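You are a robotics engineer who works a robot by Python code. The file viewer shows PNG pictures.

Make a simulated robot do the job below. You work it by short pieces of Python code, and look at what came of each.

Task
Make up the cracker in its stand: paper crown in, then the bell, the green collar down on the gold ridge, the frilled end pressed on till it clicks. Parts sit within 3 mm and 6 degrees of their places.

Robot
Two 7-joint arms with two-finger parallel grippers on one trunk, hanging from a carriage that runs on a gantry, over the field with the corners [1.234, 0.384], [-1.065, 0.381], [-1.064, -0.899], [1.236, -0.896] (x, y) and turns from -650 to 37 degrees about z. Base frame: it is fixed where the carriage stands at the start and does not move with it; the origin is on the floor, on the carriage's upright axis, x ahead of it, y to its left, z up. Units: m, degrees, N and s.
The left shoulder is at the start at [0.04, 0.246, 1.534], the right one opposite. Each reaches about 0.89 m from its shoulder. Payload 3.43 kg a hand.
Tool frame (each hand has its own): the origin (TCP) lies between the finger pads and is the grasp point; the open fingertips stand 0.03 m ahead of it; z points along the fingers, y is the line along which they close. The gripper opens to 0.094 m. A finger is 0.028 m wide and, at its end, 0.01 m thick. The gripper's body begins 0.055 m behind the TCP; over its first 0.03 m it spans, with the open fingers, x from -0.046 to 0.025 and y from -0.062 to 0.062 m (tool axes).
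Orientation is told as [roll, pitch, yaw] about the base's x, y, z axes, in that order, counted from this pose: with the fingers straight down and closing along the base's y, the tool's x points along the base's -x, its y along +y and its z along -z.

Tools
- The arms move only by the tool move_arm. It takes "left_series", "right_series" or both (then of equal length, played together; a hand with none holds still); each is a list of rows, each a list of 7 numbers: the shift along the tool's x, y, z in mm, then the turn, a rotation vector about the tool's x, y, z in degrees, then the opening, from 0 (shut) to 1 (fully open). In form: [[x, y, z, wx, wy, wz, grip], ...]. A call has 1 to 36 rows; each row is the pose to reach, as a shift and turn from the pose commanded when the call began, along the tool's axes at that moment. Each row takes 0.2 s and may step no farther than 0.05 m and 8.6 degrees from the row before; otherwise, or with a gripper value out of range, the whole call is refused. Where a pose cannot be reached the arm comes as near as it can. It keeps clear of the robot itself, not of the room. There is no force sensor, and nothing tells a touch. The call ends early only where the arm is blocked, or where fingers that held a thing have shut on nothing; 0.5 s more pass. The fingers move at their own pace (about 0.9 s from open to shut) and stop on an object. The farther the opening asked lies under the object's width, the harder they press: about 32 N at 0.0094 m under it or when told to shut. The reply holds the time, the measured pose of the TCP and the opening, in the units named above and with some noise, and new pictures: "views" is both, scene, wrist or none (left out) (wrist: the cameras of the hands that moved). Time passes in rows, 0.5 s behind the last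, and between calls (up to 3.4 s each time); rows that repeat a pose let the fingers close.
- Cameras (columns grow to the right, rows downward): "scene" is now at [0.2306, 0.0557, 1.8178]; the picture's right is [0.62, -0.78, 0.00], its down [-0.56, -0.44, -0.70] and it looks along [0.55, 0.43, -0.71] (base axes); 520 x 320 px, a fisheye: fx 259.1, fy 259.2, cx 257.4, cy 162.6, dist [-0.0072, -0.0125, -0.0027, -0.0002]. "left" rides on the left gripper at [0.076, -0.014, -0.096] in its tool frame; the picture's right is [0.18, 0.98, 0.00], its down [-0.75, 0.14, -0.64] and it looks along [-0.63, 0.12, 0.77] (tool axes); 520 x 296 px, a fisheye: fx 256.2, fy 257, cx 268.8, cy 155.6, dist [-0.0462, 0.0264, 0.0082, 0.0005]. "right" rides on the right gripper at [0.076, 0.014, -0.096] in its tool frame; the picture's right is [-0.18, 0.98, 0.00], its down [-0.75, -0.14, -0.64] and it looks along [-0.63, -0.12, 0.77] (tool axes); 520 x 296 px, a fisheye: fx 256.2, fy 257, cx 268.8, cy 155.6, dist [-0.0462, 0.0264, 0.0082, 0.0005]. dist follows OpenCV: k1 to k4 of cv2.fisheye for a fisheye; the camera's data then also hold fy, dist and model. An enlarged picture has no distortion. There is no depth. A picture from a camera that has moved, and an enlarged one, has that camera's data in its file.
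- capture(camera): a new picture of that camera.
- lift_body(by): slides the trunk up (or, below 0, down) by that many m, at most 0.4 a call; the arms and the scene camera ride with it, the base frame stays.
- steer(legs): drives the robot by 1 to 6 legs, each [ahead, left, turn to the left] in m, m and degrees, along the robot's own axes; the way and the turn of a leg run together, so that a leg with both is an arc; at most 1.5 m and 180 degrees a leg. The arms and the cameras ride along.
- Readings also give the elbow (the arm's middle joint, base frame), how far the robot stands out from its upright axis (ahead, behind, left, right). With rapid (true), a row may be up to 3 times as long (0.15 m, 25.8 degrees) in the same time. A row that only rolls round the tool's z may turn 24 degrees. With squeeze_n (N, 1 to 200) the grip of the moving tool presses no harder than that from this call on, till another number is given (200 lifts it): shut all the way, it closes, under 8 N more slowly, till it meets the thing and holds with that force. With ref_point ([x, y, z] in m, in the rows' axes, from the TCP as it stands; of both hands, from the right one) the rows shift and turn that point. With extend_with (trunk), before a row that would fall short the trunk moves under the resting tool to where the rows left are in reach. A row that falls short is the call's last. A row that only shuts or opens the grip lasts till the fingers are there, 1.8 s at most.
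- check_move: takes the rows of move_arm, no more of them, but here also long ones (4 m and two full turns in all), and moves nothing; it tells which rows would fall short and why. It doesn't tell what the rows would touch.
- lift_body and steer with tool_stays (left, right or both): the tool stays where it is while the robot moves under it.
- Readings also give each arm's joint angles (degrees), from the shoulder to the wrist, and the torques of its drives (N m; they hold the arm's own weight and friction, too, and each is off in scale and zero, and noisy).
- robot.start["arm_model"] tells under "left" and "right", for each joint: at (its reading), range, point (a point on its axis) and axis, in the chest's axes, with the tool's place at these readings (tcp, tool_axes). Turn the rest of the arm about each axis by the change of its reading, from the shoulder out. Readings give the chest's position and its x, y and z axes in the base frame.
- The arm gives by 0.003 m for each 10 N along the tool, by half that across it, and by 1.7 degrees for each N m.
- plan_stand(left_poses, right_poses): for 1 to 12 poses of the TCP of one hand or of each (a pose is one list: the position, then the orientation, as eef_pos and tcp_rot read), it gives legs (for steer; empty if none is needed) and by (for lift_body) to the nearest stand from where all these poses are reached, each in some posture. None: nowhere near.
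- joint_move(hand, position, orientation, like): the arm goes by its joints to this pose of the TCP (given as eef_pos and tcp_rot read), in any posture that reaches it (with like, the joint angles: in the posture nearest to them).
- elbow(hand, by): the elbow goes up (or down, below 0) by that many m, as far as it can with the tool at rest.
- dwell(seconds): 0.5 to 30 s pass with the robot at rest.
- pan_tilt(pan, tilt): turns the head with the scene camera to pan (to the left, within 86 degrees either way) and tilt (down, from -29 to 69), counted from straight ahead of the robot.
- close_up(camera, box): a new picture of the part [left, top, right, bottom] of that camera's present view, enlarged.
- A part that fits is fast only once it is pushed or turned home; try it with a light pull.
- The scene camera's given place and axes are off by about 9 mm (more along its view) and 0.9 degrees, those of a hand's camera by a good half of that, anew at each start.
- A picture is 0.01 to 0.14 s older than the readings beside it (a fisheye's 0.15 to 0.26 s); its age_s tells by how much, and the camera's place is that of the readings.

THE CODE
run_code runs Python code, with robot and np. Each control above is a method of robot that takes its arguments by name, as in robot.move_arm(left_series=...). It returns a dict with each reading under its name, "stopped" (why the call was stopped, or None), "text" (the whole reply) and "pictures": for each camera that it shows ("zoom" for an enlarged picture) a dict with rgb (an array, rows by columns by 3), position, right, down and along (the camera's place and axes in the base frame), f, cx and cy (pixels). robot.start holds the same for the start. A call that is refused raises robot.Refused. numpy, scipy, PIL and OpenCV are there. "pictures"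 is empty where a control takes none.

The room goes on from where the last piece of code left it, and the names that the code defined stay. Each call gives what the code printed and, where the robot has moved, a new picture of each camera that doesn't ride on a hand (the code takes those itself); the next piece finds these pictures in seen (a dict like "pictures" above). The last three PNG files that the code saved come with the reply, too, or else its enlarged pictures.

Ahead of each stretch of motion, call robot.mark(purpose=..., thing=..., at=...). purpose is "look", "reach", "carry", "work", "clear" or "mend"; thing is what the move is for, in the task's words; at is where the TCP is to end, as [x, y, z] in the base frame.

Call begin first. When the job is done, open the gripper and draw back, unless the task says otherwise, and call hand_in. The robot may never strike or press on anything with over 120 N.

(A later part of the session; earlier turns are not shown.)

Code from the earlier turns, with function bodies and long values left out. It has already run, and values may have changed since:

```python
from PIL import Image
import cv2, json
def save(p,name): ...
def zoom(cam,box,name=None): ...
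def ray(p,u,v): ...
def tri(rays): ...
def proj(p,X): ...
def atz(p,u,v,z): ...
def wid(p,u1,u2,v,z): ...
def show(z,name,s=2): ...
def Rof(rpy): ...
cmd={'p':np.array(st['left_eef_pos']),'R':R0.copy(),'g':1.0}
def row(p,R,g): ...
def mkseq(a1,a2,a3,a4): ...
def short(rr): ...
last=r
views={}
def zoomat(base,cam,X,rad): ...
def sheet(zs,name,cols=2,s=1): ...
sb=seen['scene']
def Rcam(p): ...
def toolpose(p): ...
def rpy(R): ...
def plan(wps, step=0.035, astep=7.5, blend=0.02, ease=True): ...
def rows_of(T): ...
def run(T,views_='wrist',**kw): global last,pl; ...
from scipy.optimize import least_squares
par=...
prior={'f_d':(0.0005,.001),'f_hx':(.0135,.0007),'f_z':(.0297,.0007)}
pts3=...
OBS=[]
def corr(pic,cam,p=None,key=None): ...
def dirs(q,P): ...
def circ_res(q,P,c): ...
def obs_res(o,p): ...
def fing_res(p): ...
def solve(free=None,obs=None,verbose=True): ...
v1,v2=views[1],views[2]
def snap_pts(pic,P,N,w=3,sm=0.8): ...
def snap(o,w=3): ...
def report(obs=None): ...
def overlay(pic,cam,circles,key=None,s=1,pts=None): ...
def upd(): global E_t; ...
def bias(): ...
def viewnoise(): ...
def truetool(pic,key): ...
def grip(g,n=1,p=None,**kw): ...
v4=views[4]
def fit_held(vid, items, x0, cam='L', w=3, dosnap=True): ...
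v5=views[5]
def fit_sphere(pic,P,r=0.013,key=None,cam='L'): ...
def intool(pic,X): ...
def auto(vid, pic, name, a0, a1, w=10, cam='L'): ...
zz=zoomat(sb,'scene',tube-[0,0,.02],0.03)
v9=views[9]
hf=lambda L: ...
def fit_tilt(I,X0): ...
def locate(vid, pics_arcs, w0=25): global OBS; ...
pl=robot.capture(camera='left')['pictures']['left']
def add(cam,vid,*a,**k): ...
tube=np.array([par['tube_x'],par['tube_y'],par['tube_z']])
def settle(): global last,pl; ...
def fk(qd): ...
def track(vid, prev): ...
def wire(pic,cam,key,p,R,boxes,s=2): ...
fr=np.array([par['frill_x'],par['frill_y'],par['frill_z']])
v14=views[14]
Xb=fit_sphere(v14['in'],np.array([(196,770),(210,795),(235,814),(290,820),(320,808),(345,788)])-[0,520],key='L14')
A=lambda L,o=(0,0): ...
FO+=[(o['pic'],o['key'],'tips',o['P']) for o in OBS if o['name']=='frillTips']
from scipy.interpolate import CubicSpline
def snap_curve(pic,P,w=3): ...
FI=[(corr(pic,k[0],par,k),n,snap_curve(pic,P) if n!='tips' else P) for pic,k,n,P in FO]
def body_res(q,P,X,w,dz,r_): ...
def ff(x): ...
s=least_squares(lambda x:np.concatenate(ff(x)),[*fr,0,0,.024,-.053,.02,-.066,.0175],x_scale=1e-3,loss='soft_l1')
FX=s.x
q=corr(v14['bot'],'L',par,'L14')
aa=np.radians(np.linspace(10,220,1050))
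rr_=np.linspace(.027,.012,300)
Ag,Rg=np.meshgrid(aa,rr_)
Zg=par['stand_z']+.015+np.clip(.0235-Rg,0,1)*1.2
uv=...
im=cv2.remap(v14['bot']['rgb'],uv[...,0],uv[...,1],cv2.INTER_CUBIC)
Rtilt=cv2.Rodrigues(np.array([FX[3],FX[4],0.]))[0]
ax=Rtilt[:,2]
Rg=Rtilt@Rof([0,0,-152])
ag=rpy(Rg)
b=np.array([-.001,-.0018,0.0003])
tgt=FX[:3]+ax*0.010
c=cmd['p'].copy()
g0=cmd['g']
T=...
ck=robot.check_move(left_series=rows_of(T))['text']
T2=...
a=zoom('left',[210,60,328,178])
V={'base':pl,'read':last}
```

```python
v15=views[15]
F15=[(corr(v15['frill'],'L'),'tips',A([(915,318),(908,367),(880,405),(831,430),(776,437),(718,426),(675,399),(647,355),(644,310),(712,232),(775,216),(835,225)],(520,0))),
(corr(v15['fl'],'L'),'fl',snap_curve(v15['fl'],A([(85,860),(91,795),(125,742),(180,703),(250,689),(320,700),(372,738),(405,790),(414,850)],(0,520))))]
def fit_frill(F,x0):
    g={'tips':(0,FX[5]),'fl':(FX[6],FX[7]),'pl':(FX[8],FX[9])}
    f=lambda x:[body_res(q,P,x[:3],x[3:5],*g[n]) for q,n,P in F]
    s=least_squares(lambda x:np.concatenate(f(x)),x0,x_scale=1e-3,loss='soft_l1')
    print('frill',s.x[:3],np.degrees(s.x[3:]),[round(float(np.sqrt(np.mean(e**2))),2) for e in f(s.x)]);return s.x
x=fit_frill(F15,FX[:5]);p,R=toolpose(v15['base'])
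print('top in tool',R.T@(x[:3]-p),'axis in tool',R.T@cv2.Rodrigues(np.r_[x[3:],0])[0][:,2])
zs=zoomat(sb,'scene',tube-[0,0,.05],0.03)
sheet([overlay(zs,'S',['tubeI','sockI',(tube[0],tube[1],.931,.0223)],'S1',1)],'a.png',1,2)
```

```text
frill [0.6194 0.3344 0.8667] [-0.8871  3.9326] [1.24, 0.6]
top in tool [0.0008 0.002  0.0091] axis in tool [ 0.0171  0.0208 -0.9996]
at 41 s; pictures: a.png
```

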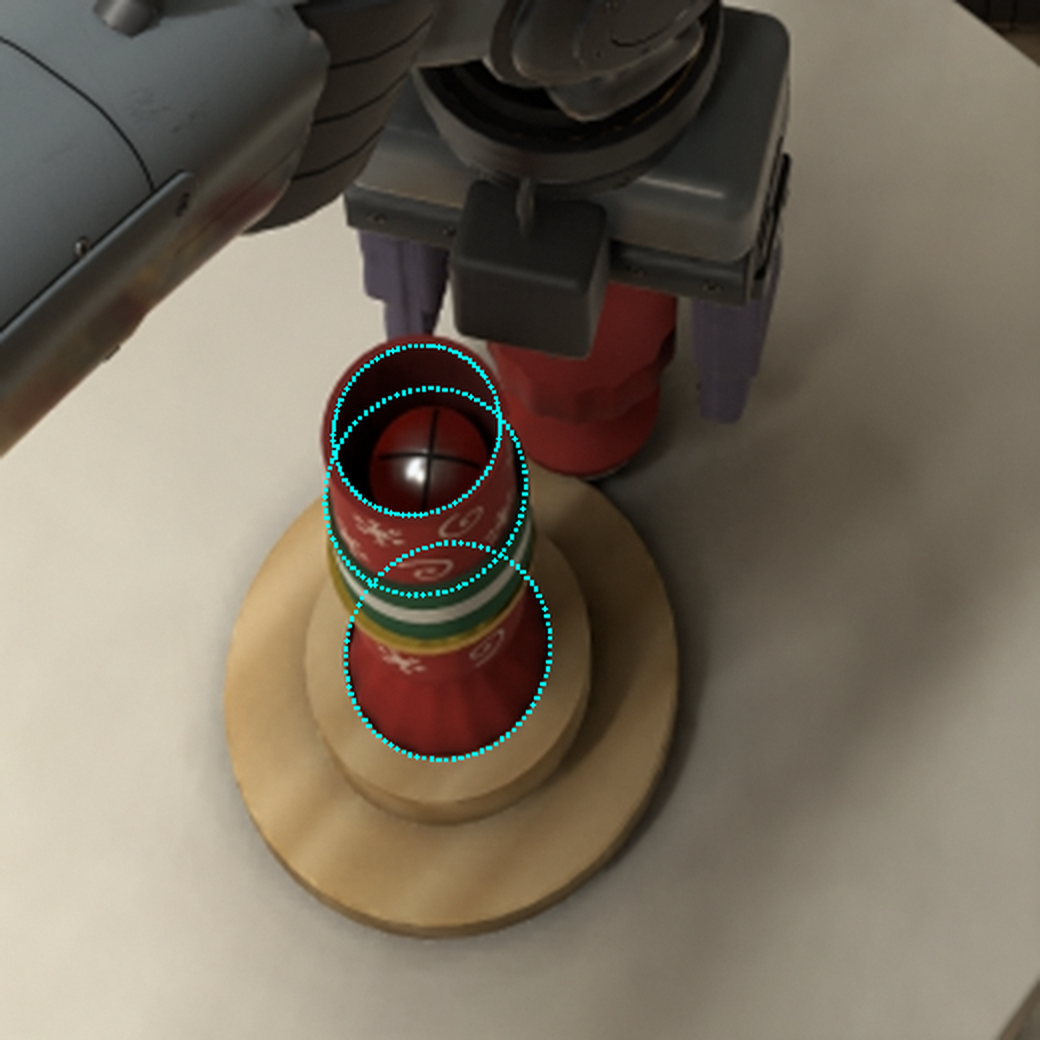

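```python
c=cmd['p']+cmd['R']@np.array([0,.0015,0]);ag=rpy(cmd['R'])
r=run(np.array([np.r_[c,ag,.64],np.r_[c,ag,0]]),squeeze_n=30)
a=zoom('left',[195,45,345,195])
b=np.array([-.001,-.0018,0.0003]);top=tube+[0,0,.082]-b;ye=-133.4
T=plan([(c+ax*.06,ag,0),(c+ax*.165,[0,-.5,-142],0),([c[0]-.02,c[1]-.006,top[2]+.016],[0,0,-137],0),(top+[.004,.001,.012],[0,0,ye],0),(top,[0,0,ye],0)],step=.03,blend=0.015)
ck=robot.check_move(left_series=rows_of(T))['text'];print(ck);print(T[:,:3])
if 0.043<r['left_grip_width']<0.049 and ck.startswith('every'):
    robot.mark(purpose='carry',thing='frilled end',at=(tube+[0,0,.067]).tolist())
    run(T);settle()
    V={'base':pl,'read':last};V['frill']=zoom('left',[205,55,335,185]);V['fl']=zoom('left',[235,45,305,115]);V['stand']=zoom('left',[225,0,320,85]);V['s']=zoomat(sb,'scene',tube,0.04);views[16]=V
    sheet([a,V['stand'],V['fl'],V['s']],'a.png');show(V['frill'],'b.png');show(V['fl'],'c.png')
else: show(a,'a.png',1)
```

```text
rows 2 cmd [0.6182 0.3395 0.8775] [  -0.0902   -2.7417 -151.9978] | cam-derived [0.6182 0.335  0.8776] [   0.05   -2.83 -152.04]
t 42.8 read [0.6185, 0.3377, 0.8773] [0.0, -2.8, -152.1] w 0.0466 q [24.8, 10.5, 2.7, 40.1, -24.2, -66.5, -137.2] tq [13.84, 5.67, 2.01, 7.63, -0.21, -0.07, -0.28] chest [0.1104, 0.0017, 1.5332] elbow [0.3207, 0.3106, 1.2449]
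{"left joints allow a turn about the tool's z of": [90.0, -360.0]}
every row is in reach
[[0.6187 0.3398 0.8887]
 [0.6197 0.3402 0.9111]
 [0.6209 0.3408 0.9392]
 [0.6221 0.3414 0.9672]
 [0.6233 0.342  0.9952]
 [0.6245 0.3426 1.0232]
 [0.6168 0.34   1.0489]
 [0.5938 0.3324 1.0622]
 [0.5668 0.3248 1.0612]
 [0.5501 0.3202 1.0554]
 [0.545  0.3189 1.0478]]
rows 11 cmd [0.545  0.3189 1.0478] [   0.     0.  -133.4] | cam-derived [0.547  0.3142 1.0481] [   0.03   -0.4  -133.48]
t 45.5 read [0.5461, 0.3157, 1.0477] [0.0, -0.4, -133.5] w 0.0466 q [5.0, -5.5, 21.4, 97.9, -32.3, -102.8, -123.1] tq [9.68, 3.2, -1.14, 8.58, -0.06, -0.17, -0.29] chest [0.1109, -0.0006, 1.5342] elbow [0.2094, 0.2264, 1.1978]
{"left joints allow a turn about the tool's z of": [70.0, -120.0]}
settled 46.0 [0.5461, 0.3157, 1.0478] [0.0, -0.4, -133.5] 0.0466 [9.72, 3.59, -1.06, 8.69, -0.13, -0.04, -0.3] [0.5469 0.3142 1.0483]
at 46 s; pictures: scene, a.png, b.png, c.png
```

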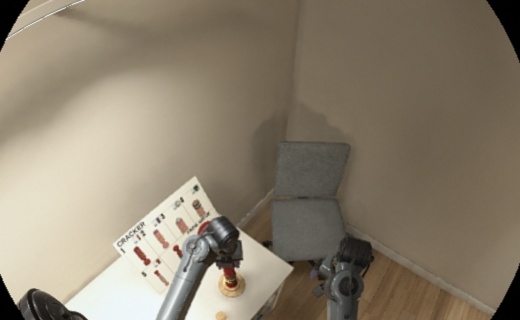

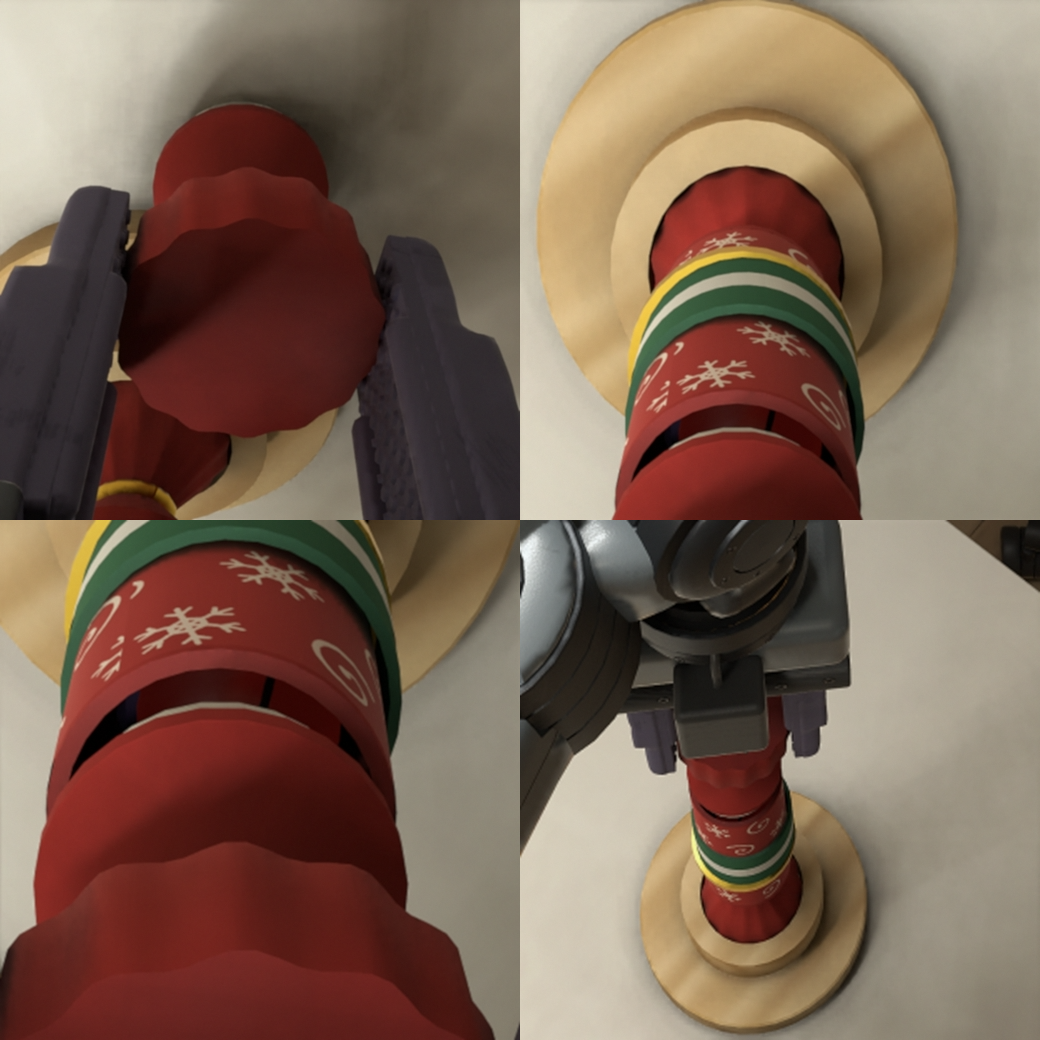

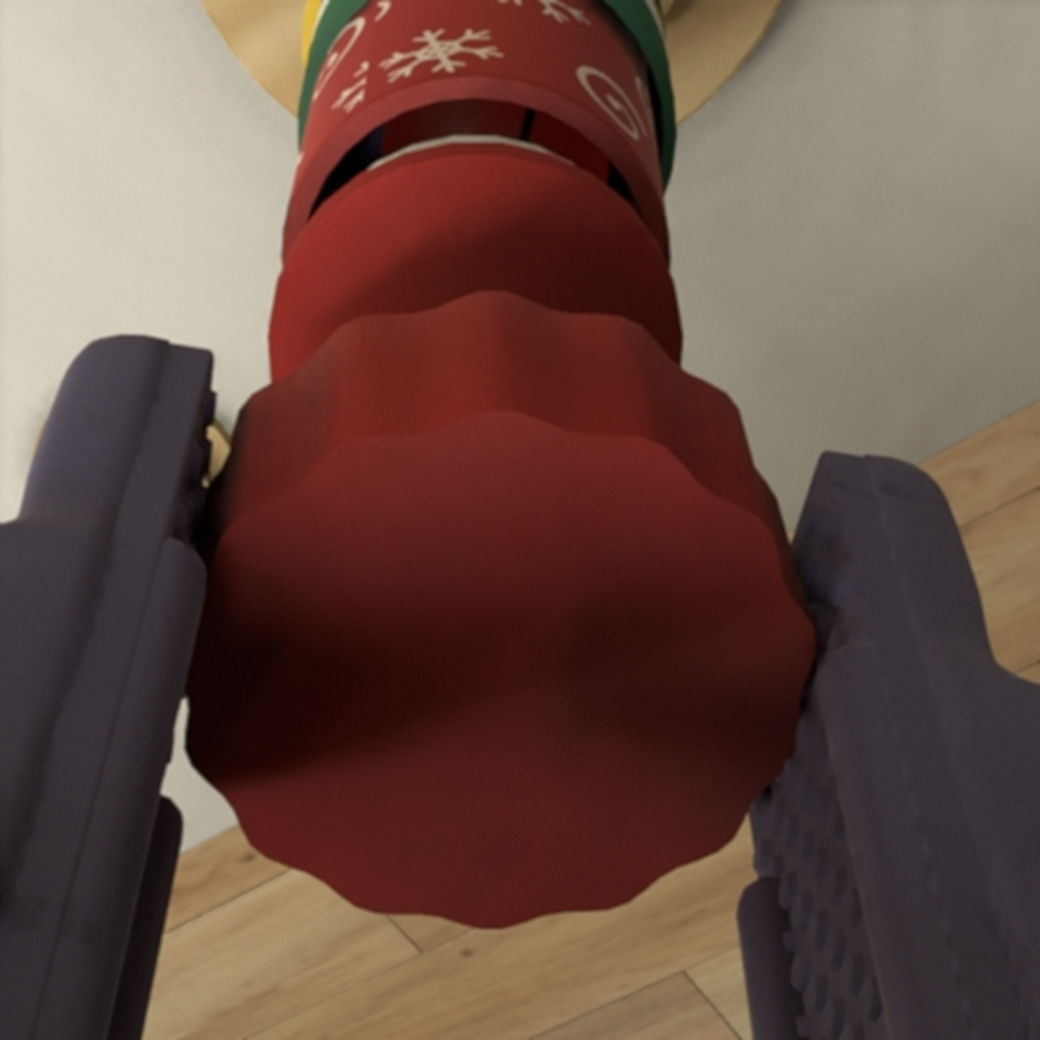

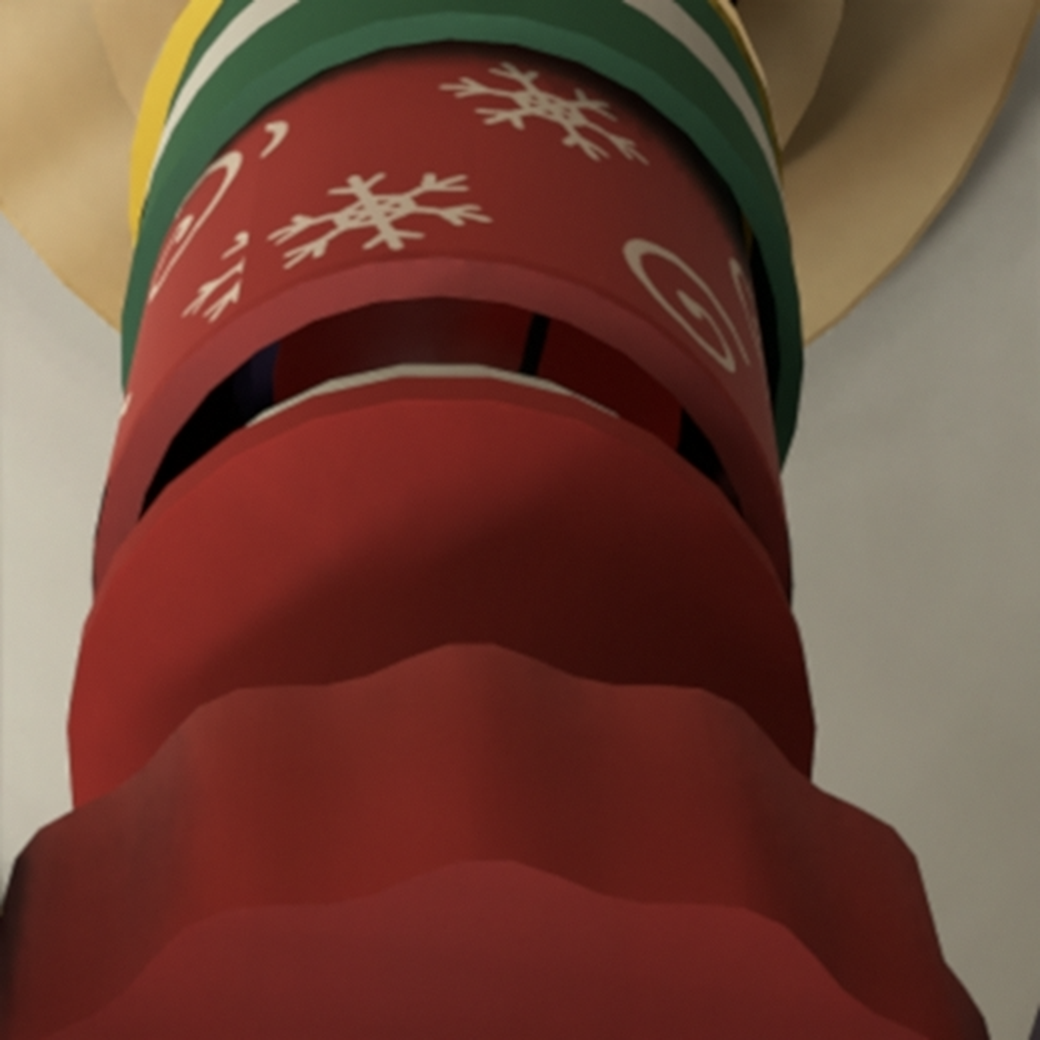

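```python
v=v16=views[16]
p,R=locate(16,[(v['fl'],'tubeI',hf([(150,485),(195,408),(270,343),(350,308),(440,296),(540,312),(630,360),(700,425),(735,490)])),
 (v['stand'],'sockO',A([(625,325),(611,260),(650,162),(745,119),(842,162),(882,260),(868,325)],(520,0))),(v['stand'],'sockI',A([(648,265),(676,196),(745,166),(816,196),(845,268)],(520,0)))])
q1=corr(v['frill'],'L',par,'L16');q2=corr(v['fl'],'L',par,'L16')
F16=[(q1,'tips',hf([(816,640),(792,755),(732,846),(622,906),(494,929),(365,909),(255,848),(188,755),(355,440),(500,411),(652,439)])),
(q2,'fl',snap_curve(v['fl'],hf([(73,780),(68,725),(85,625),(140,520),(230,435),(330,393),(440,377),(550,393),(650,432),(740,515),(798,620),(816,730)]),2)),
(q2,'pl',snap_curve(v['fl'],hf([(265,410),(325,378),(400,365),(490,366),(565,386),(605,408)]),2))]
x=fit_frill(F16[:2],np.r_[tube+[0,0,.072],0,0])
def frill_report(x):
    a_=cv2.Rodrigues(np.r_[x[3:5],0])[0][:,2];print('top in tool',R.T@(x[:3]-p),'axis',R.T@a_,'tube - plug',tube-(x[:3]+a_*FX[8]),'tube - flange',tube-(x[:3]+a_*FX[6]))
frill_report(x)
x=fit_frill(F16,x);frill_report(x)
sb=robot.capture(camera='scene')['pictures']['scene'];print(sb['position'])
uv=proj(corr(sb,'S',par,'S1'),tube-[0,0,.02])[0];v['s2']=zoom('scene',[uv[0]-15,uv[1]-15,uv[0]+15,uv[1]+15]);print(v['s2']['f'])
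show(v['s2'],'a.png')
u0,v0=proj(corr(v['s2'],'S',par,'S1'),tube)[0].astype(int);print(u0-80,v0-80)
Image.fromarray(np.clip(v['s2']['rgb'][v0-80:v0+80,u0-80:u0+80]*1.5,0,255).astype(np.uint8)).resize((960,960),Image.BICUBIC).save('b.png')
```

```text
[('L16', 'tubeI', 0.2), ('L16', 'sockO', 0.3), ('L16', 'sockI', 0.2)]
tool [0.5459 0.3156 1.0482] [  -0.0253   -0.3343 -133.4941] bias [ 0.0008 -0.0033  0.0004]
frill [0.5462 0.3154 1.0388] [0.8192 2.4859] [0.96, 0.73]
top in tool [0.0001 0.0003 0.0093] axis [ 0.0136  0.0409 -0.9991] tube - plug [ 0.0007  0.0007 -0.0061] tube - flange [ 0.0004  0.0008 -0.0147]
frill [0.5461 0.3153 1.0387] [0.9293 2.3959] [0.94, 0.82, 0.64]
top in tool [-0.      0.0004  0.0095] axis [ 0.0112  0.041  -0.9991] tube - plug [ 0.0007  0.0007 -0.0059] tube - flange [ 0.0004  0.0008 -0.0146]
[0.341  0.0565 1.8184]
1939.8
186 161
at 46 s; pictures: a.png, b.png
```

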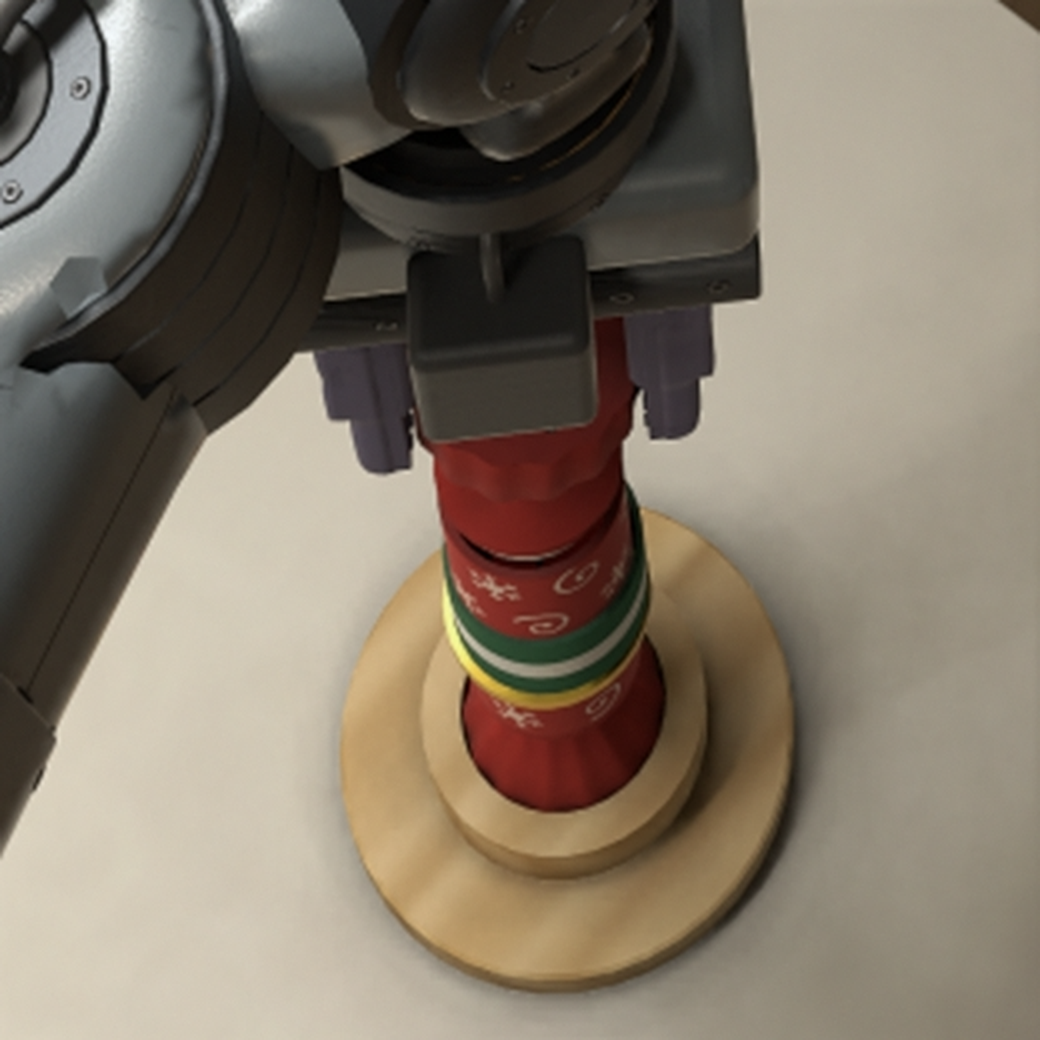

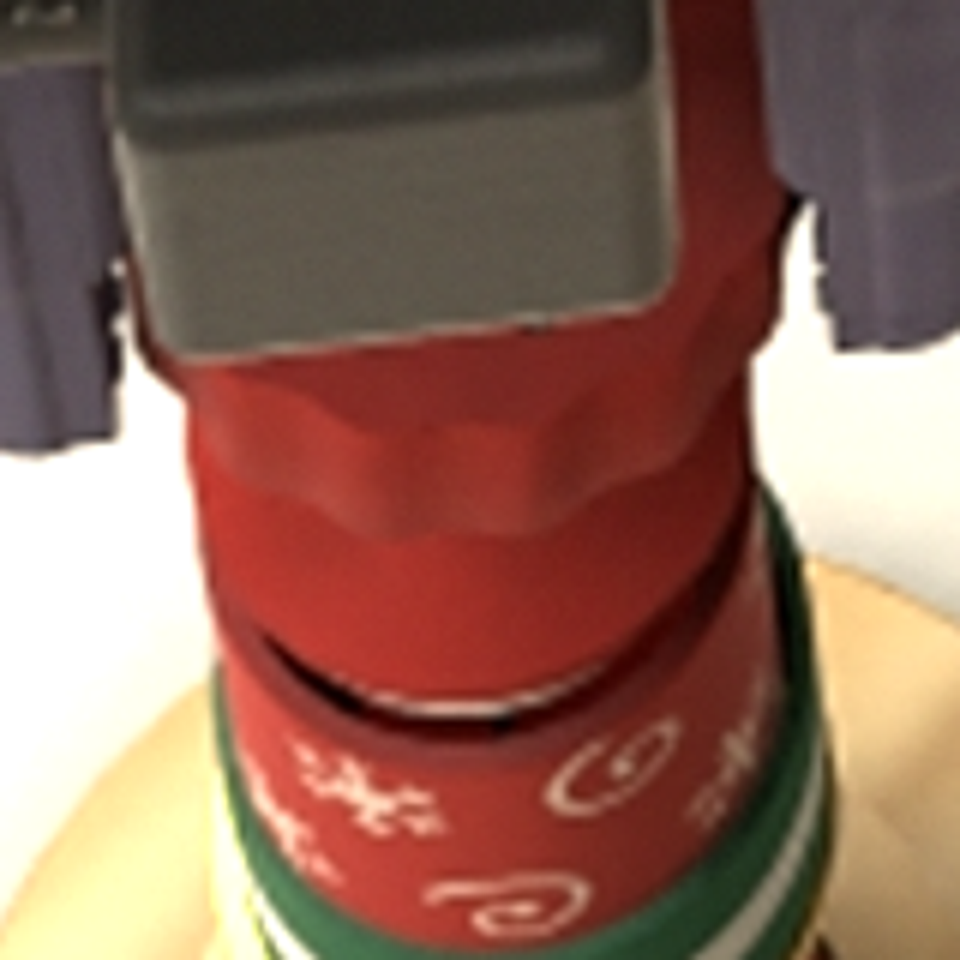

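```python
s6=lambda L:(np.array(L)+.5)/6-.5+[186,161]
n0=len(OBS)
add('S',16,v['s2'],'tubeI',s6([(275,652),(310,690),(370,720),(440,733),(500,730)]))
add('S',16,v['s2'],'sockI',hf([(462,715),(490,782),(560,811),(635,780),(665,705)]))
add('S',16,v['s2'],'sockO',hf([(460,815),(505,846),(560,857),(620,843),(665,810)]))
for o in OBS[n0:]: snap(o,1.5)
for i in range(3): prior[f'S16t{i}']=(0,.003)
solve([f'S16{a}{i}' for a in 'tr' for i in range(3)],OBS[n0:],False);report(OBS[n0:])
qs=corr(v['s2'],'S',par,'S16')
FS=[(qs,'fl',s6([(270,635),(320,672),(380,695),(450,705),(520,698),(580,672),(650,620),(710,555),(748,460),(190,450)])),(qs,'pl',s6([(420,715),(470,717),(520,712)])),(qs,'tips',s6([(385,428),(540,423)]))]
g={'tips':(0,FX[5]),'fl':(FX[6],FX[7]),'pl':(FX[8],FX[9])}
print([body_res(q,P,x[:3],x[3:5],*g[n]).round(1) for q,n,P in FS])
x=fit_frill(F16+FS*3,x);frill_report(x)
# shape and pose together
def f2(y):
    g={'tips':(0,y[5]),'fl':(y[6],y[7]),'pl':(y[8],y[9])}
    return np.concatenate([body_res(q,P,y[:3],y[3:5],*g[n]) for q,n,P in F16+FS*3]+[0.4*body_res(q,P,y[10:13],y[13:15],*g[n]) for q,n,P in FI])
s=least_squares(f2,np.r_[x,FX[5:],FX[:5]],x_scale=1e-3,loss='soft_l1');y=s.x;print(y,np.degrees(y[3:5]))
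a_=cv2.Rodrigues(np.r_[y[3:5],0])[0][:,2];print('tube - plug',tube-(y[:3]+a_*y[8]),'flange',tube-(y[:3]+a_*y[6]))
D=dirs(q1,F16[0][2]);X_=q1['position']+D*((x[2]-q1['position'][2])/D[:,2])[:,None];a=np.arctan2(X_[:,1]-x[1],X_[:,0]-x[0]);print('lobes',np.degrees(np.angle(np.exp(14j*a).mean()))/14)
```

```text
[('S16', 'tubeI', 0.3), ('S16', 'sockI', 0.2), ('S16', 'sockO', 0.2)]
[array([-0.3, -0.3, -0.6, -0.6, -0.4, -1.1, -1.6, -0.5, -0.2, -0.7]), array([ 0. , -0.1,  0.4]), array([2., 3.])]
frill [0.546  0.3152 1.0387] [0.9845 2.3082] [1.14, 0.81, 0.56, 0.7, 0.26, 2.34, 0.7, 0.26, 2.34, 0.7, 0.26, 2.34]
top in tool [-0.0001  0.0003  0.0095] axis [ 0.0094  0.0406 -0.9991] tube - plug [ 0.0007  0.0007 -0.0059] tube - flange [ 0.0004  0.0008 -0.0146]
[ 0.5459  0.315   1.0381  0.0231  0.0378  0.024  -0.0572  0.0202 -0.0652
  0.0178  0.6164  0.3386  0.867  -0.0173  0.0491] [1.3212 2.165 ]
tube - plug [ 0.0006  0.0006 -0.0069] flange [ 0.0003  0.0008 -0.0149]
lobes 5.07373687255267
at 46 s; pictures: none, as the robot has not moved
```

```python
w=(x[3:5]+y[3:5])/2;Rw=cv2.Rodrigues(np.r_[w,0])[0];plug=x[:3]+cv2.Rodrigues(np.r_[x[3:5],0])[0][:,2]*FX[8]
plug_t=R.T@(plug-p);axis_t=R.T@Rw[:,2];print(plug_t,axis_t)
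pn=tube+[0,0,.0015]-Rw.T@(plug-p)
cn=cmd['p']+(pn-p);an=rpy(Rw.T@cmd['R']);print(cn,an)
run(plan([(cn,an,0)],step=.004));settle()
def look(vid):
    V={'base':pl,'read':last};V['frill']=zoom('left',[205,55,335,185]);V['fl']=zoom('left',[235,45,305,115]);V['stand']=zoom('left',[225,0,320,85]);V['s2']=zoom('scene',[uv[0]-15,uv[1]-15,uv[0]+15,uv[1]+15]);views[vid]=V
    sheet([V['stand'],V['frill'],V['s2'],np.array(Image.fromarray(np.clip(V['s2']['rgb'][190:380,170:360]*1.4,0,255).astype(np.uint8)).resize((520,520),Image.BICUBIC))],'a.png');show(V['fl'],'b.png');return V
v=look(17)
```

```text
[-0.0007 -0.0024  0.0761] [ 0.0064  0.0417 -0.9991]
[0.5428 0.3211 1.0434] [   2.4173    0.6989 -133.3853]
rows 3 cmd [0.5428 0.3211 1.0434] [   2.4173    0.6989 -133.3853] | cam-derived [0.5433 0.3172 1.0441] [   2.25    0.65 -133.48]
t 47.3 read [0.5421, 0.3206, 1.0436] [2.3, 0.7, -133.6] w 0.0466 q [3.7, -6.3, 23.2, 99.1, -32.9, -100.0, -124.3] tq [9.45, 3.87, -1.51, 8.89, -0.15, -0.03, -0.26] chest [0.1108, -0.0006, 1.5342] elbow [0.1987, 0.2225, 1.1983]
{"left joints allow a turn about the tool's z of": [70.0, -360.0]}
settled 47.8 [0.5422, 0.3207, 1.0437] [2.3, 0.7, -133.6] 0.0466 [9.56, 3.33, -1.48, 8.72, -0.16, 0.01, -0.27] [0.5433 0.3172 1.0441]
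at 48 s; pictures: scene, a.png, b.png
```

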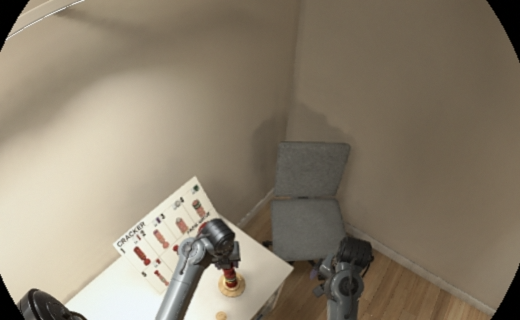

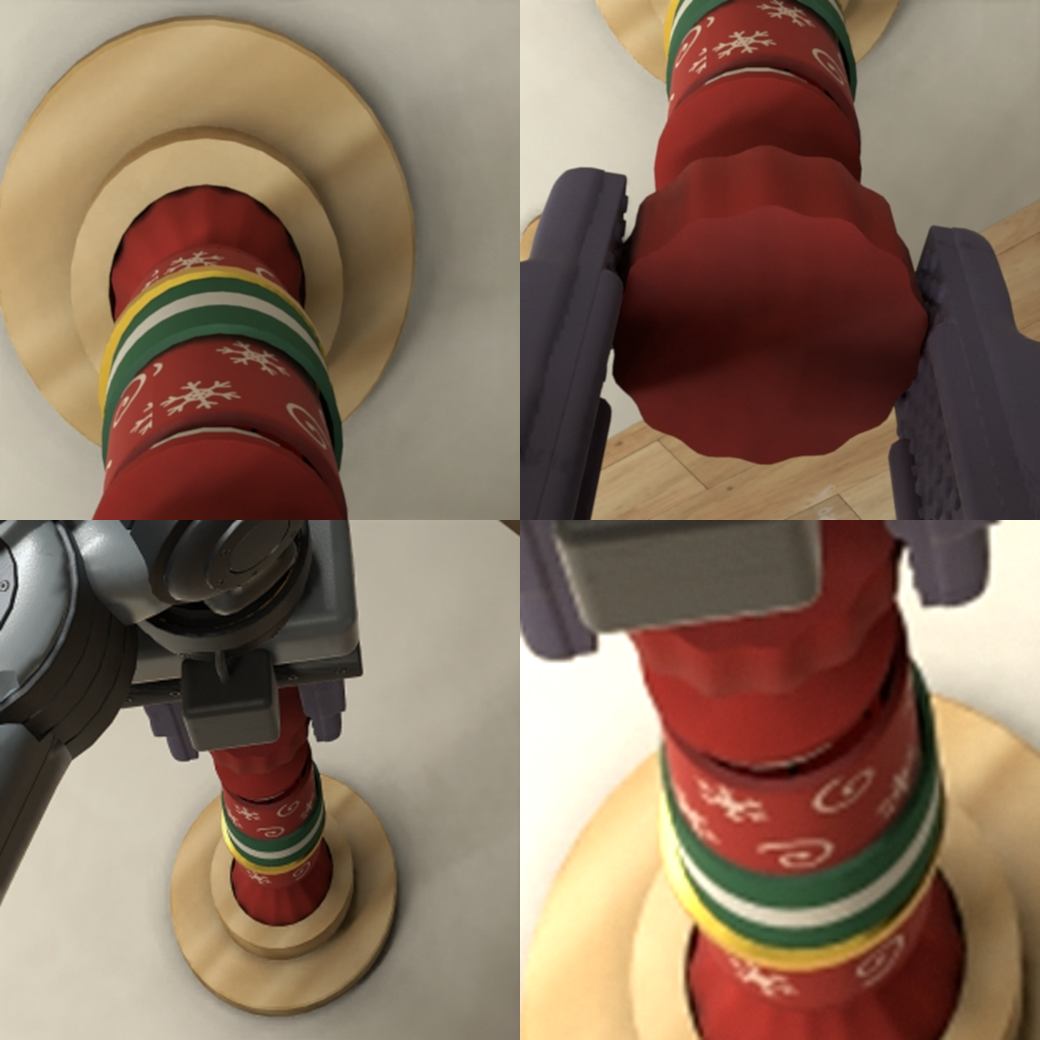

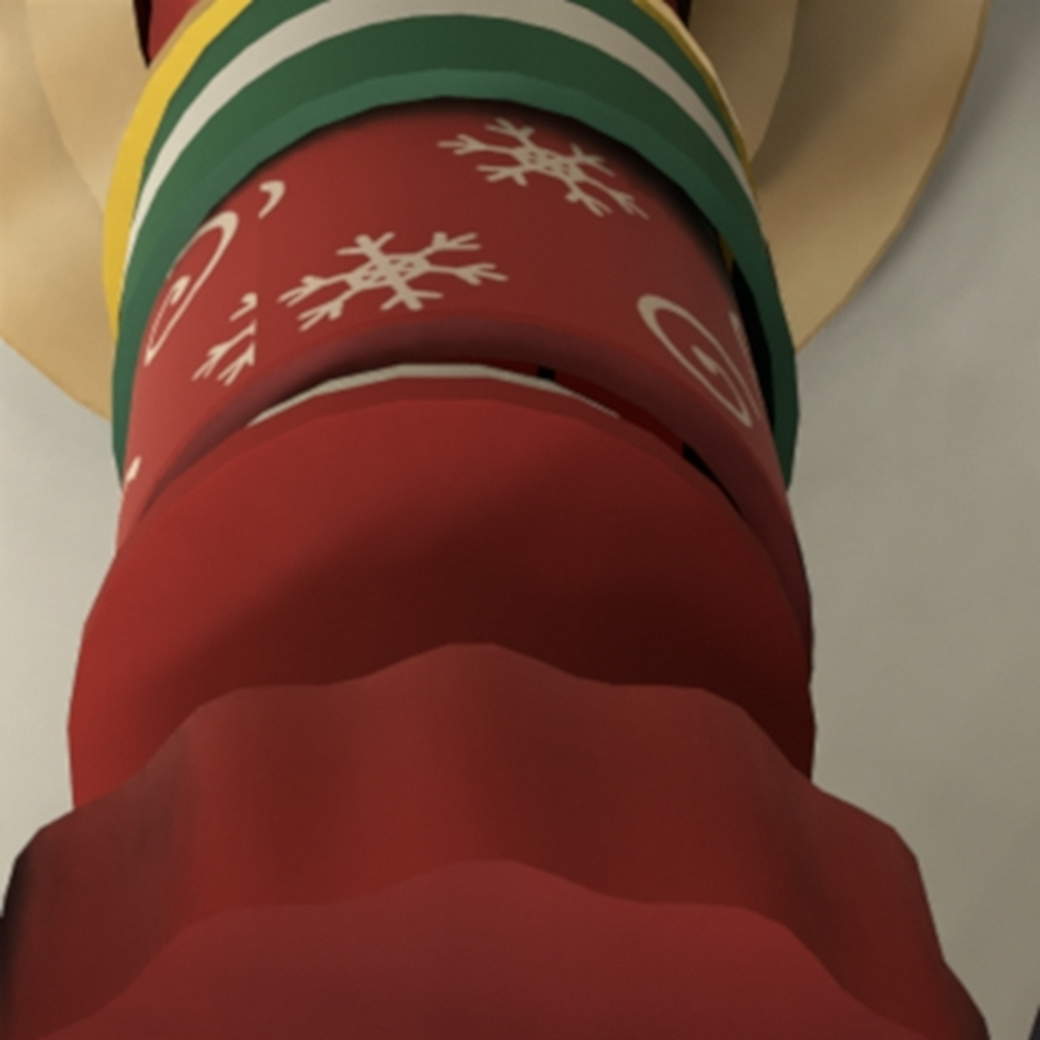

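```python
p,R=locate(17,[(v['fl'],'tubeI',hf([(250,410),(300,381),(560,368),(620,394),(685,440),(725,487)])),
 (v['stand'],'sockO',A([(85,340),(70,280),(110,181),(205,138),(303,181),(344,280),(332,335)])),(v['stand'],'sockI',A([(108,285),(136,215),(205,185),(277,215),(306,288)]))])
print('tube-plug',tube-(p+R@plug_t),'axis',R@axis_t)
# cross-check: print marks on the tube, mapped from the view before
qa=corr(v16['fl'],'L',par,'L16')
def on_tube(q,u,v_):
    o,d=ray(q,u,v_);oc=o[:2]-tube[:2];a=d[:2]@d[:2];bb=oc@d[:2];cc=oc@oc-par['tube_ro']**2
    return o+d*(-bb-np.sqrt(bb*bb-a*cc))/a
M0=hf([(380,210),(548,110),(690,305),(645,248),(272,135),(222,290),(445,183),(300,240)]).astype(np.float32)
MX=np.array([on_tube(qa,*m) for m in M0])
def marks(pic,guess):
    g0=v16['fl']['rgb'][...,1];g1=pic['rgb'][...,1]
    M1,ok,_=cv2.calcOpticalFlowPyrLK(np.ascontiguousarray(g0),np.ascontiguousarray(g1),M0.reshape(-1,1,2),guess.astype(np.float32).reshape(-1,1,2).copy(),winSize=(25,25),maxLevel=1,flags=cv2.OPTFLOW_USE_INITIAL_FLOW)
    return M1.reshape(-1,2)
gq=proj(corr(v['fl'],'L',par,'L17'),MX);print((marks(v['fl'],gq)-gq).round(1), 'px per mm',v['fl']['f']/185)
im=overlay(dict(v['fl'],rgb=np.clip(v['fl']['rgb']*1.8,0,255).astype(np.uint8)),'L',['tubeI'],'L17',2);Image.fromarray(im[200:700]).save('a.png')
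```

```text
[('L17', 'tubeI', 1.4), ('L17', 'sockO', 0.2), ('L17', 'sockI', 0.3)]
tool [0.5431 0.3178 1.0444] [   2.0085    0.8142 -133.5005] bias [ 0.0004 -0.0032  0.001 ]
tube-plug [ 0.0004 -0.0008 -0.0021] axis [-0.0005 -0.0102  1.    ]
[[5.6 4.2]
 [4.6 3.4]
 [5.  3.4]
 [6.4 4. ]
 [4.7 3.4]
 [6.2 3.7]
 [5.1 4.1]
 [6.  4.1]] px per mm 9.144324324324325
at 48 s; pictures: a.png
```

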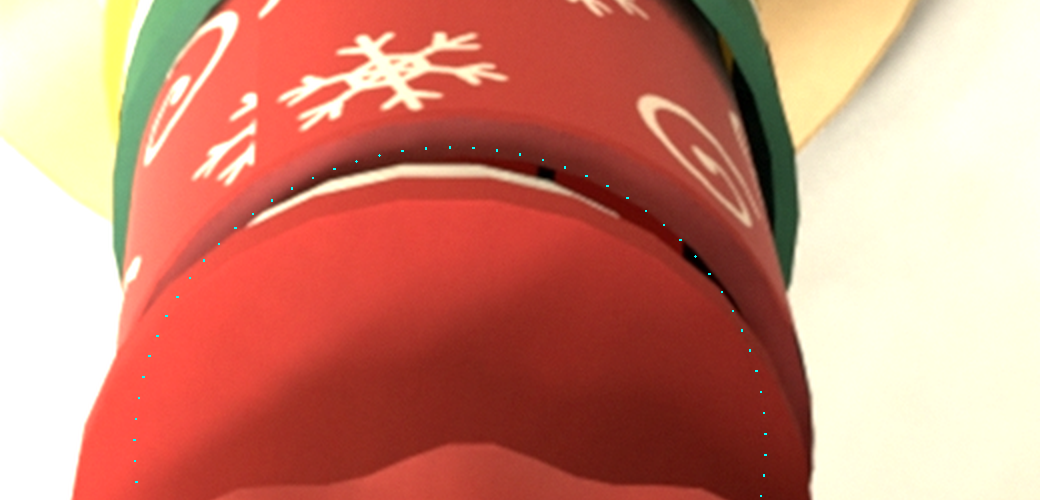

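```python
for i,m in enumerate(MX):
    par.update({f'm{i}x':m[0],f'm{i}y':m[1],f'm{i}z':m[2]});pts3[f'm{i}']=(f'm{i}x',f'm{i}y',f'm{i}z')
def locate2(vid,sock=None,ids=range(8)):
    v=views[vid];key=f'L{vid}'
    q=corr(v['fl'],'L',par,key if key+'t0' in par else 'L17')
    M1=marks(v['fl'],proj(q,MX))
    items=[(v['fl'],f'm{i}',M1[i:i+1]) for i in ids]
    return locate(vid,items+(sock or []))
p,R=locate2(17,[(v['stand'],'sockO',A([(85,340),(70,280),(110,181),(205,138),(303,181),(344,280),(332,335)])),(v['stand'],'sockI',A([(108,285),(136,215),(205,185),(277,215),(306,288)]))])
print('tube-plug',tube-(p+R@plug_t),'axis',R@axis_t)
p_,R_=locate2(17)
print('tube-plug',tube-(p_+R_@plug_t),'axis',R_@axis_t)
```

```text
[('L17', 'm0', 0.1), ('L17', 'm1', 0.1), ('L17', 'm2', 0.4), ('L17', 'm3', 0.8), ('L17', 'm4', 0.2), ('L17', 'm5', 0.5), ('L17', 'm6', 0.3), ('L17', 'm7', 0.1), ('L17', 'sockO', 0.3), ('L17', 'sockI', 0.2)]
tool [0.5427 0.319  1.0443] [   2.2924    0.6845 -133.4737] bias [-0.0001 -0.0021  0.0009]
tube-plug [ 0.0008 -0.0016 -0.002 ] axis [-0.0026 -0.0052  1.    ]
[('L17', 'm0', 0.2), ('L17', 'm1', 0.1), ('L17', 'm2', 0.4), ('L17', 'm3', 0.7), ('L17', 'm4', 0.1), ('L17', 'm5', 0.4), ('L17', 'm6', 0.4), ('L17', 'm7', 0.0)]
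tool [0.5427 0.319  1.0444] [   2.2427    0.6633 -133.4829] bias [-0.     -0.0021  0.001 ]
tube-plug [ 0.0008 -0.0016 -0.0021] axis [-0.0017 -0.0055  1.    ]
at 48 s; pictures: none, as the robot has not moved
```

```python
d=tube-(p+R@plug_t);an=rpy(cmd['R'])
run(np.array([np.r_[cmd['p']+[d[0]*.9,d[1]*.9,-.001],an,0]]));settle()
v=look(18)
p,R=locate2(18);d=tube-(p+R@plug_t);print('tube-plug',d,'axis',R@axis_t)
```

```text
rows 1 cmd [0.5435 0.3197 1.0424] [   2.4173    0.6989 -133.3853] | cam-derived [0.5438 0.3163 1.0426] [   2.24    0.64 -133.43]
t 48.3 read [0.5443, 0.3199, 1.0425] [2.3, 0.7, -133.6] w 0.0466 q [3.7, -6.2, 22.9, 98.9, -32.9, -99.9, -124.1] tq [9.49, 3.93, -1.59, 8.66, -0.07, 0.0, -0.24] chest [0.1108, -0.0006, 1.5342] elbow [0.1987, 0.2225, 1.1983]
{"left joints allow a turn about the tool's z of": [70.0, -360.0]}
settled 48.8 [0.5444, 0.3201, 1.0425] [2.3, 0.7, -133.6] 0.0466 [9.49, 3.17, -1.61, 8.85, -0.16, 0.01, -0.27] [0.5438 0.3165 1.0426]
[('L18', 'm0', 0.2), ('L18', 'm1', 0.2), ('L18', 'm2', 0.4), ('L18', 'm3', 0.7), ('L18', 'm4', 0.2), ('L18', 'm5', 0.3), ('L18', 'm6', 0.4), ('L18', 'm7', 0.2)]
tool [0.5435 0.3182 1.0434] [   2.2401    0.6466 -133.4385] bias [-0.     -0.0014  0.001 ]
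tube-plug [ 0.     -0.0009 -0.0011] axis [-0.0015 -0.0053  1.    ]
at 49 s; pictures: scene, a.png, b.png
```

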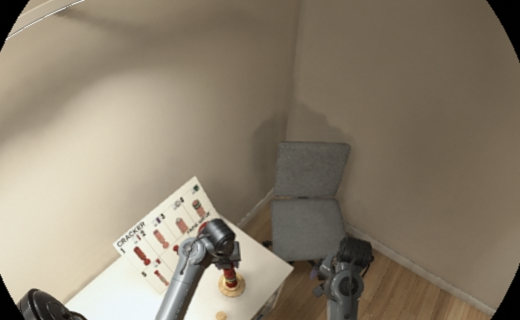

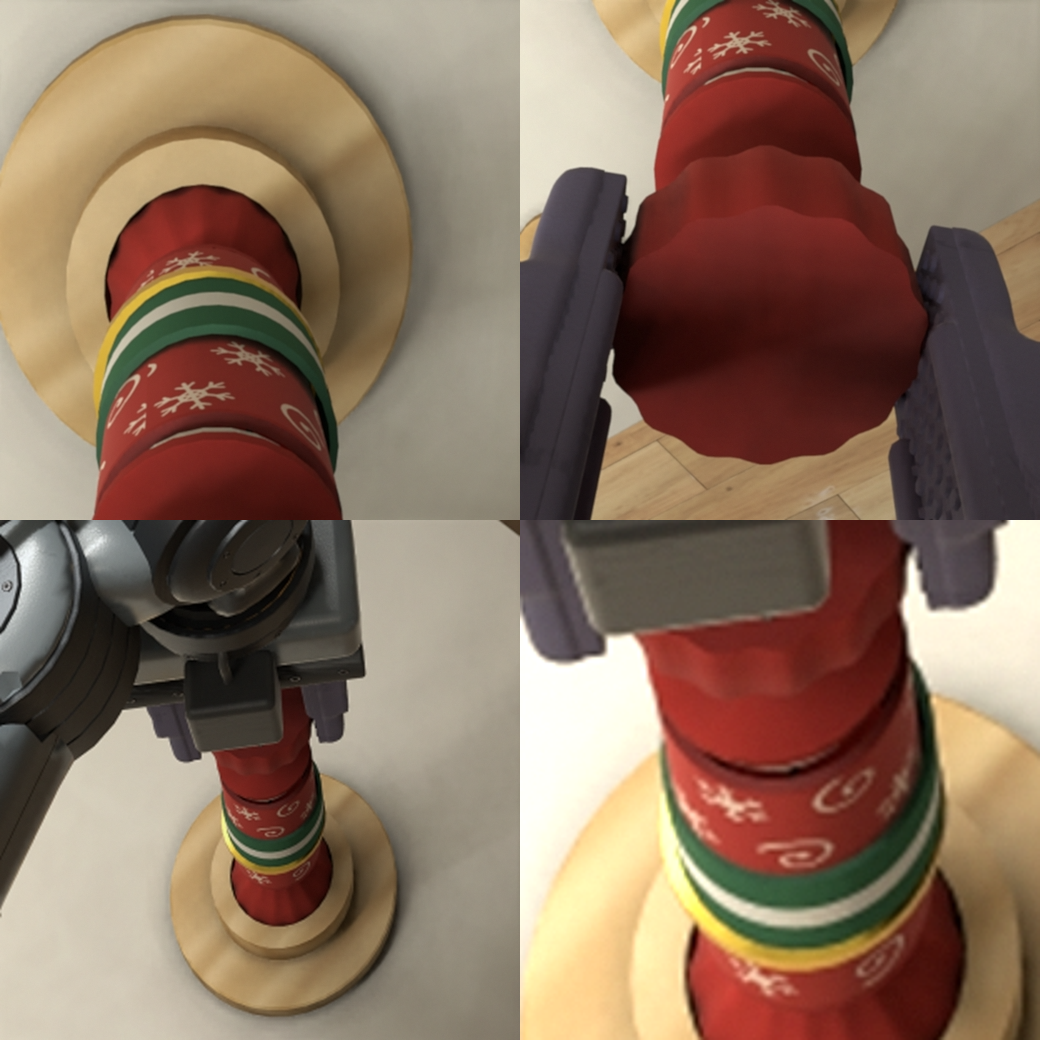

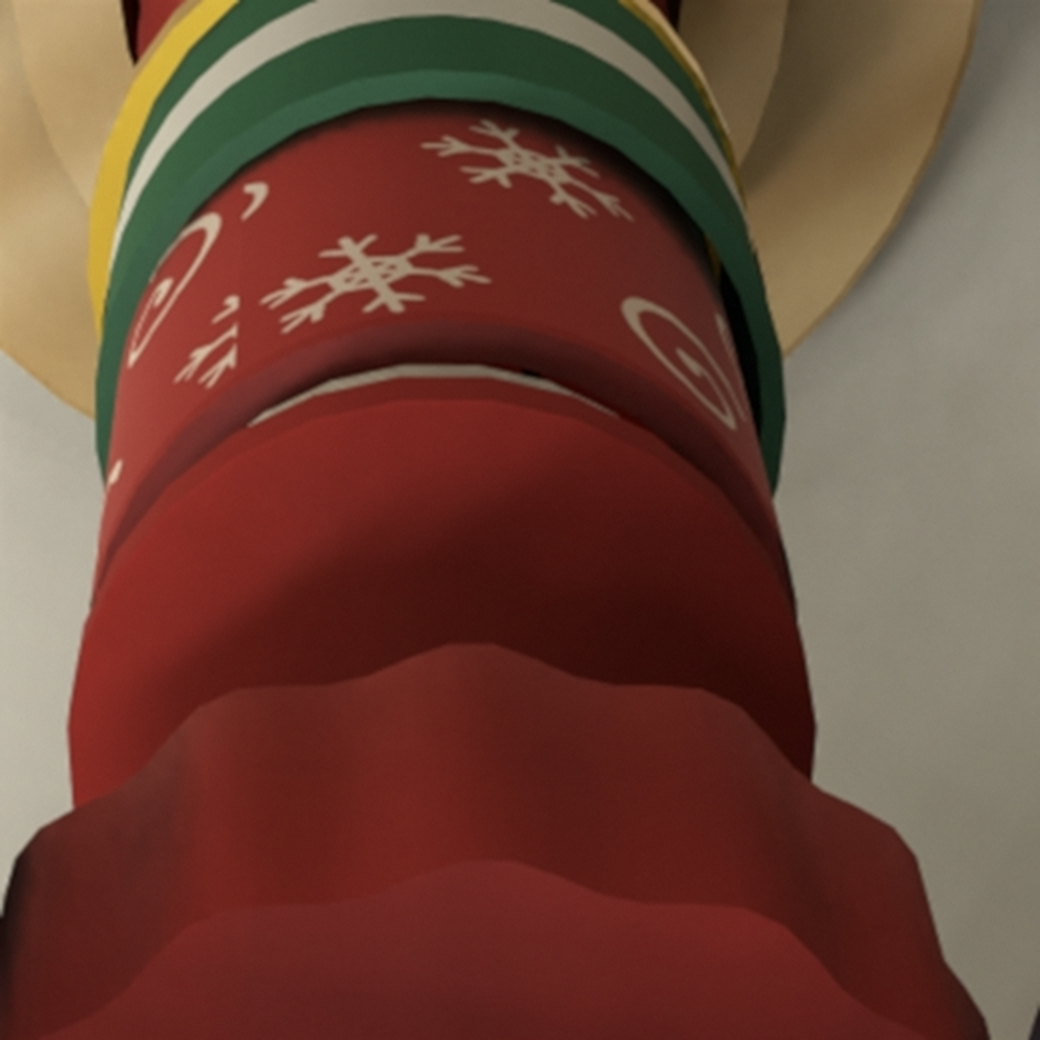

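```python
c=cmd['p']+[0,-.0009,0]
robot.mark(purpose='work',thing='frilled end',at=[p[0],p[1]-.001,p[2]-.010])
run(np.array([np.r_[c+[0,0,-dz],an,0] for dz in(.0003,.0015,.003,.005)]))
v=look(19)
p,R=locate2(19);d=tube-(p+R@plug_t);print('tube-plug',d,'axis',R@axis_t)
```

```text
rows 4 cmd [0.5435 0.3188 1.0374] [   2.4173    0.6989 -133.3853] | cam-derived [0.5425 0.3167 1.0368] [   2.2     0.71 -133.49]
t 50.0 read [0.5429, 0.3196, 1.0367] [2.2, 0.7, -133.6] w 0.0466 q [3.2, -5.7, 22.5, 98.2, -32.8, -98.8, -123.6] tq [8.77, 3.58, -1.18, 8.87, -0.13, 0.08, -0.28] chest [0.1108, -0.0006, 1.5342] elbow [0.1995, 0.2226, 1.1987]
{"left joints allow a turn about the tool's z of": [80.0, -360.0]}
[('L19', 'm0', 1.6), ('L19', 'm1', 0.8), ('L19', 'm2', 0.5), ('L19', 'm3', 0.4), ('L19', 'm4', 1.5), ('L19', 'm5', 6.2), ('L19', 'm6', 1.6), ('L19', 'm7', 20.8)]
tool [0.543  0.3181 1.0404] [   2.2316    0.6998 -133.4929] bias [-0.0004 -0.0006  0.003 ]
tube-plug [ 0.0004 -0.0008  0.0019] axis [-0.002  -0.0061  1.    ]
at 50 s; pictures: scene, a.png, b.png
```

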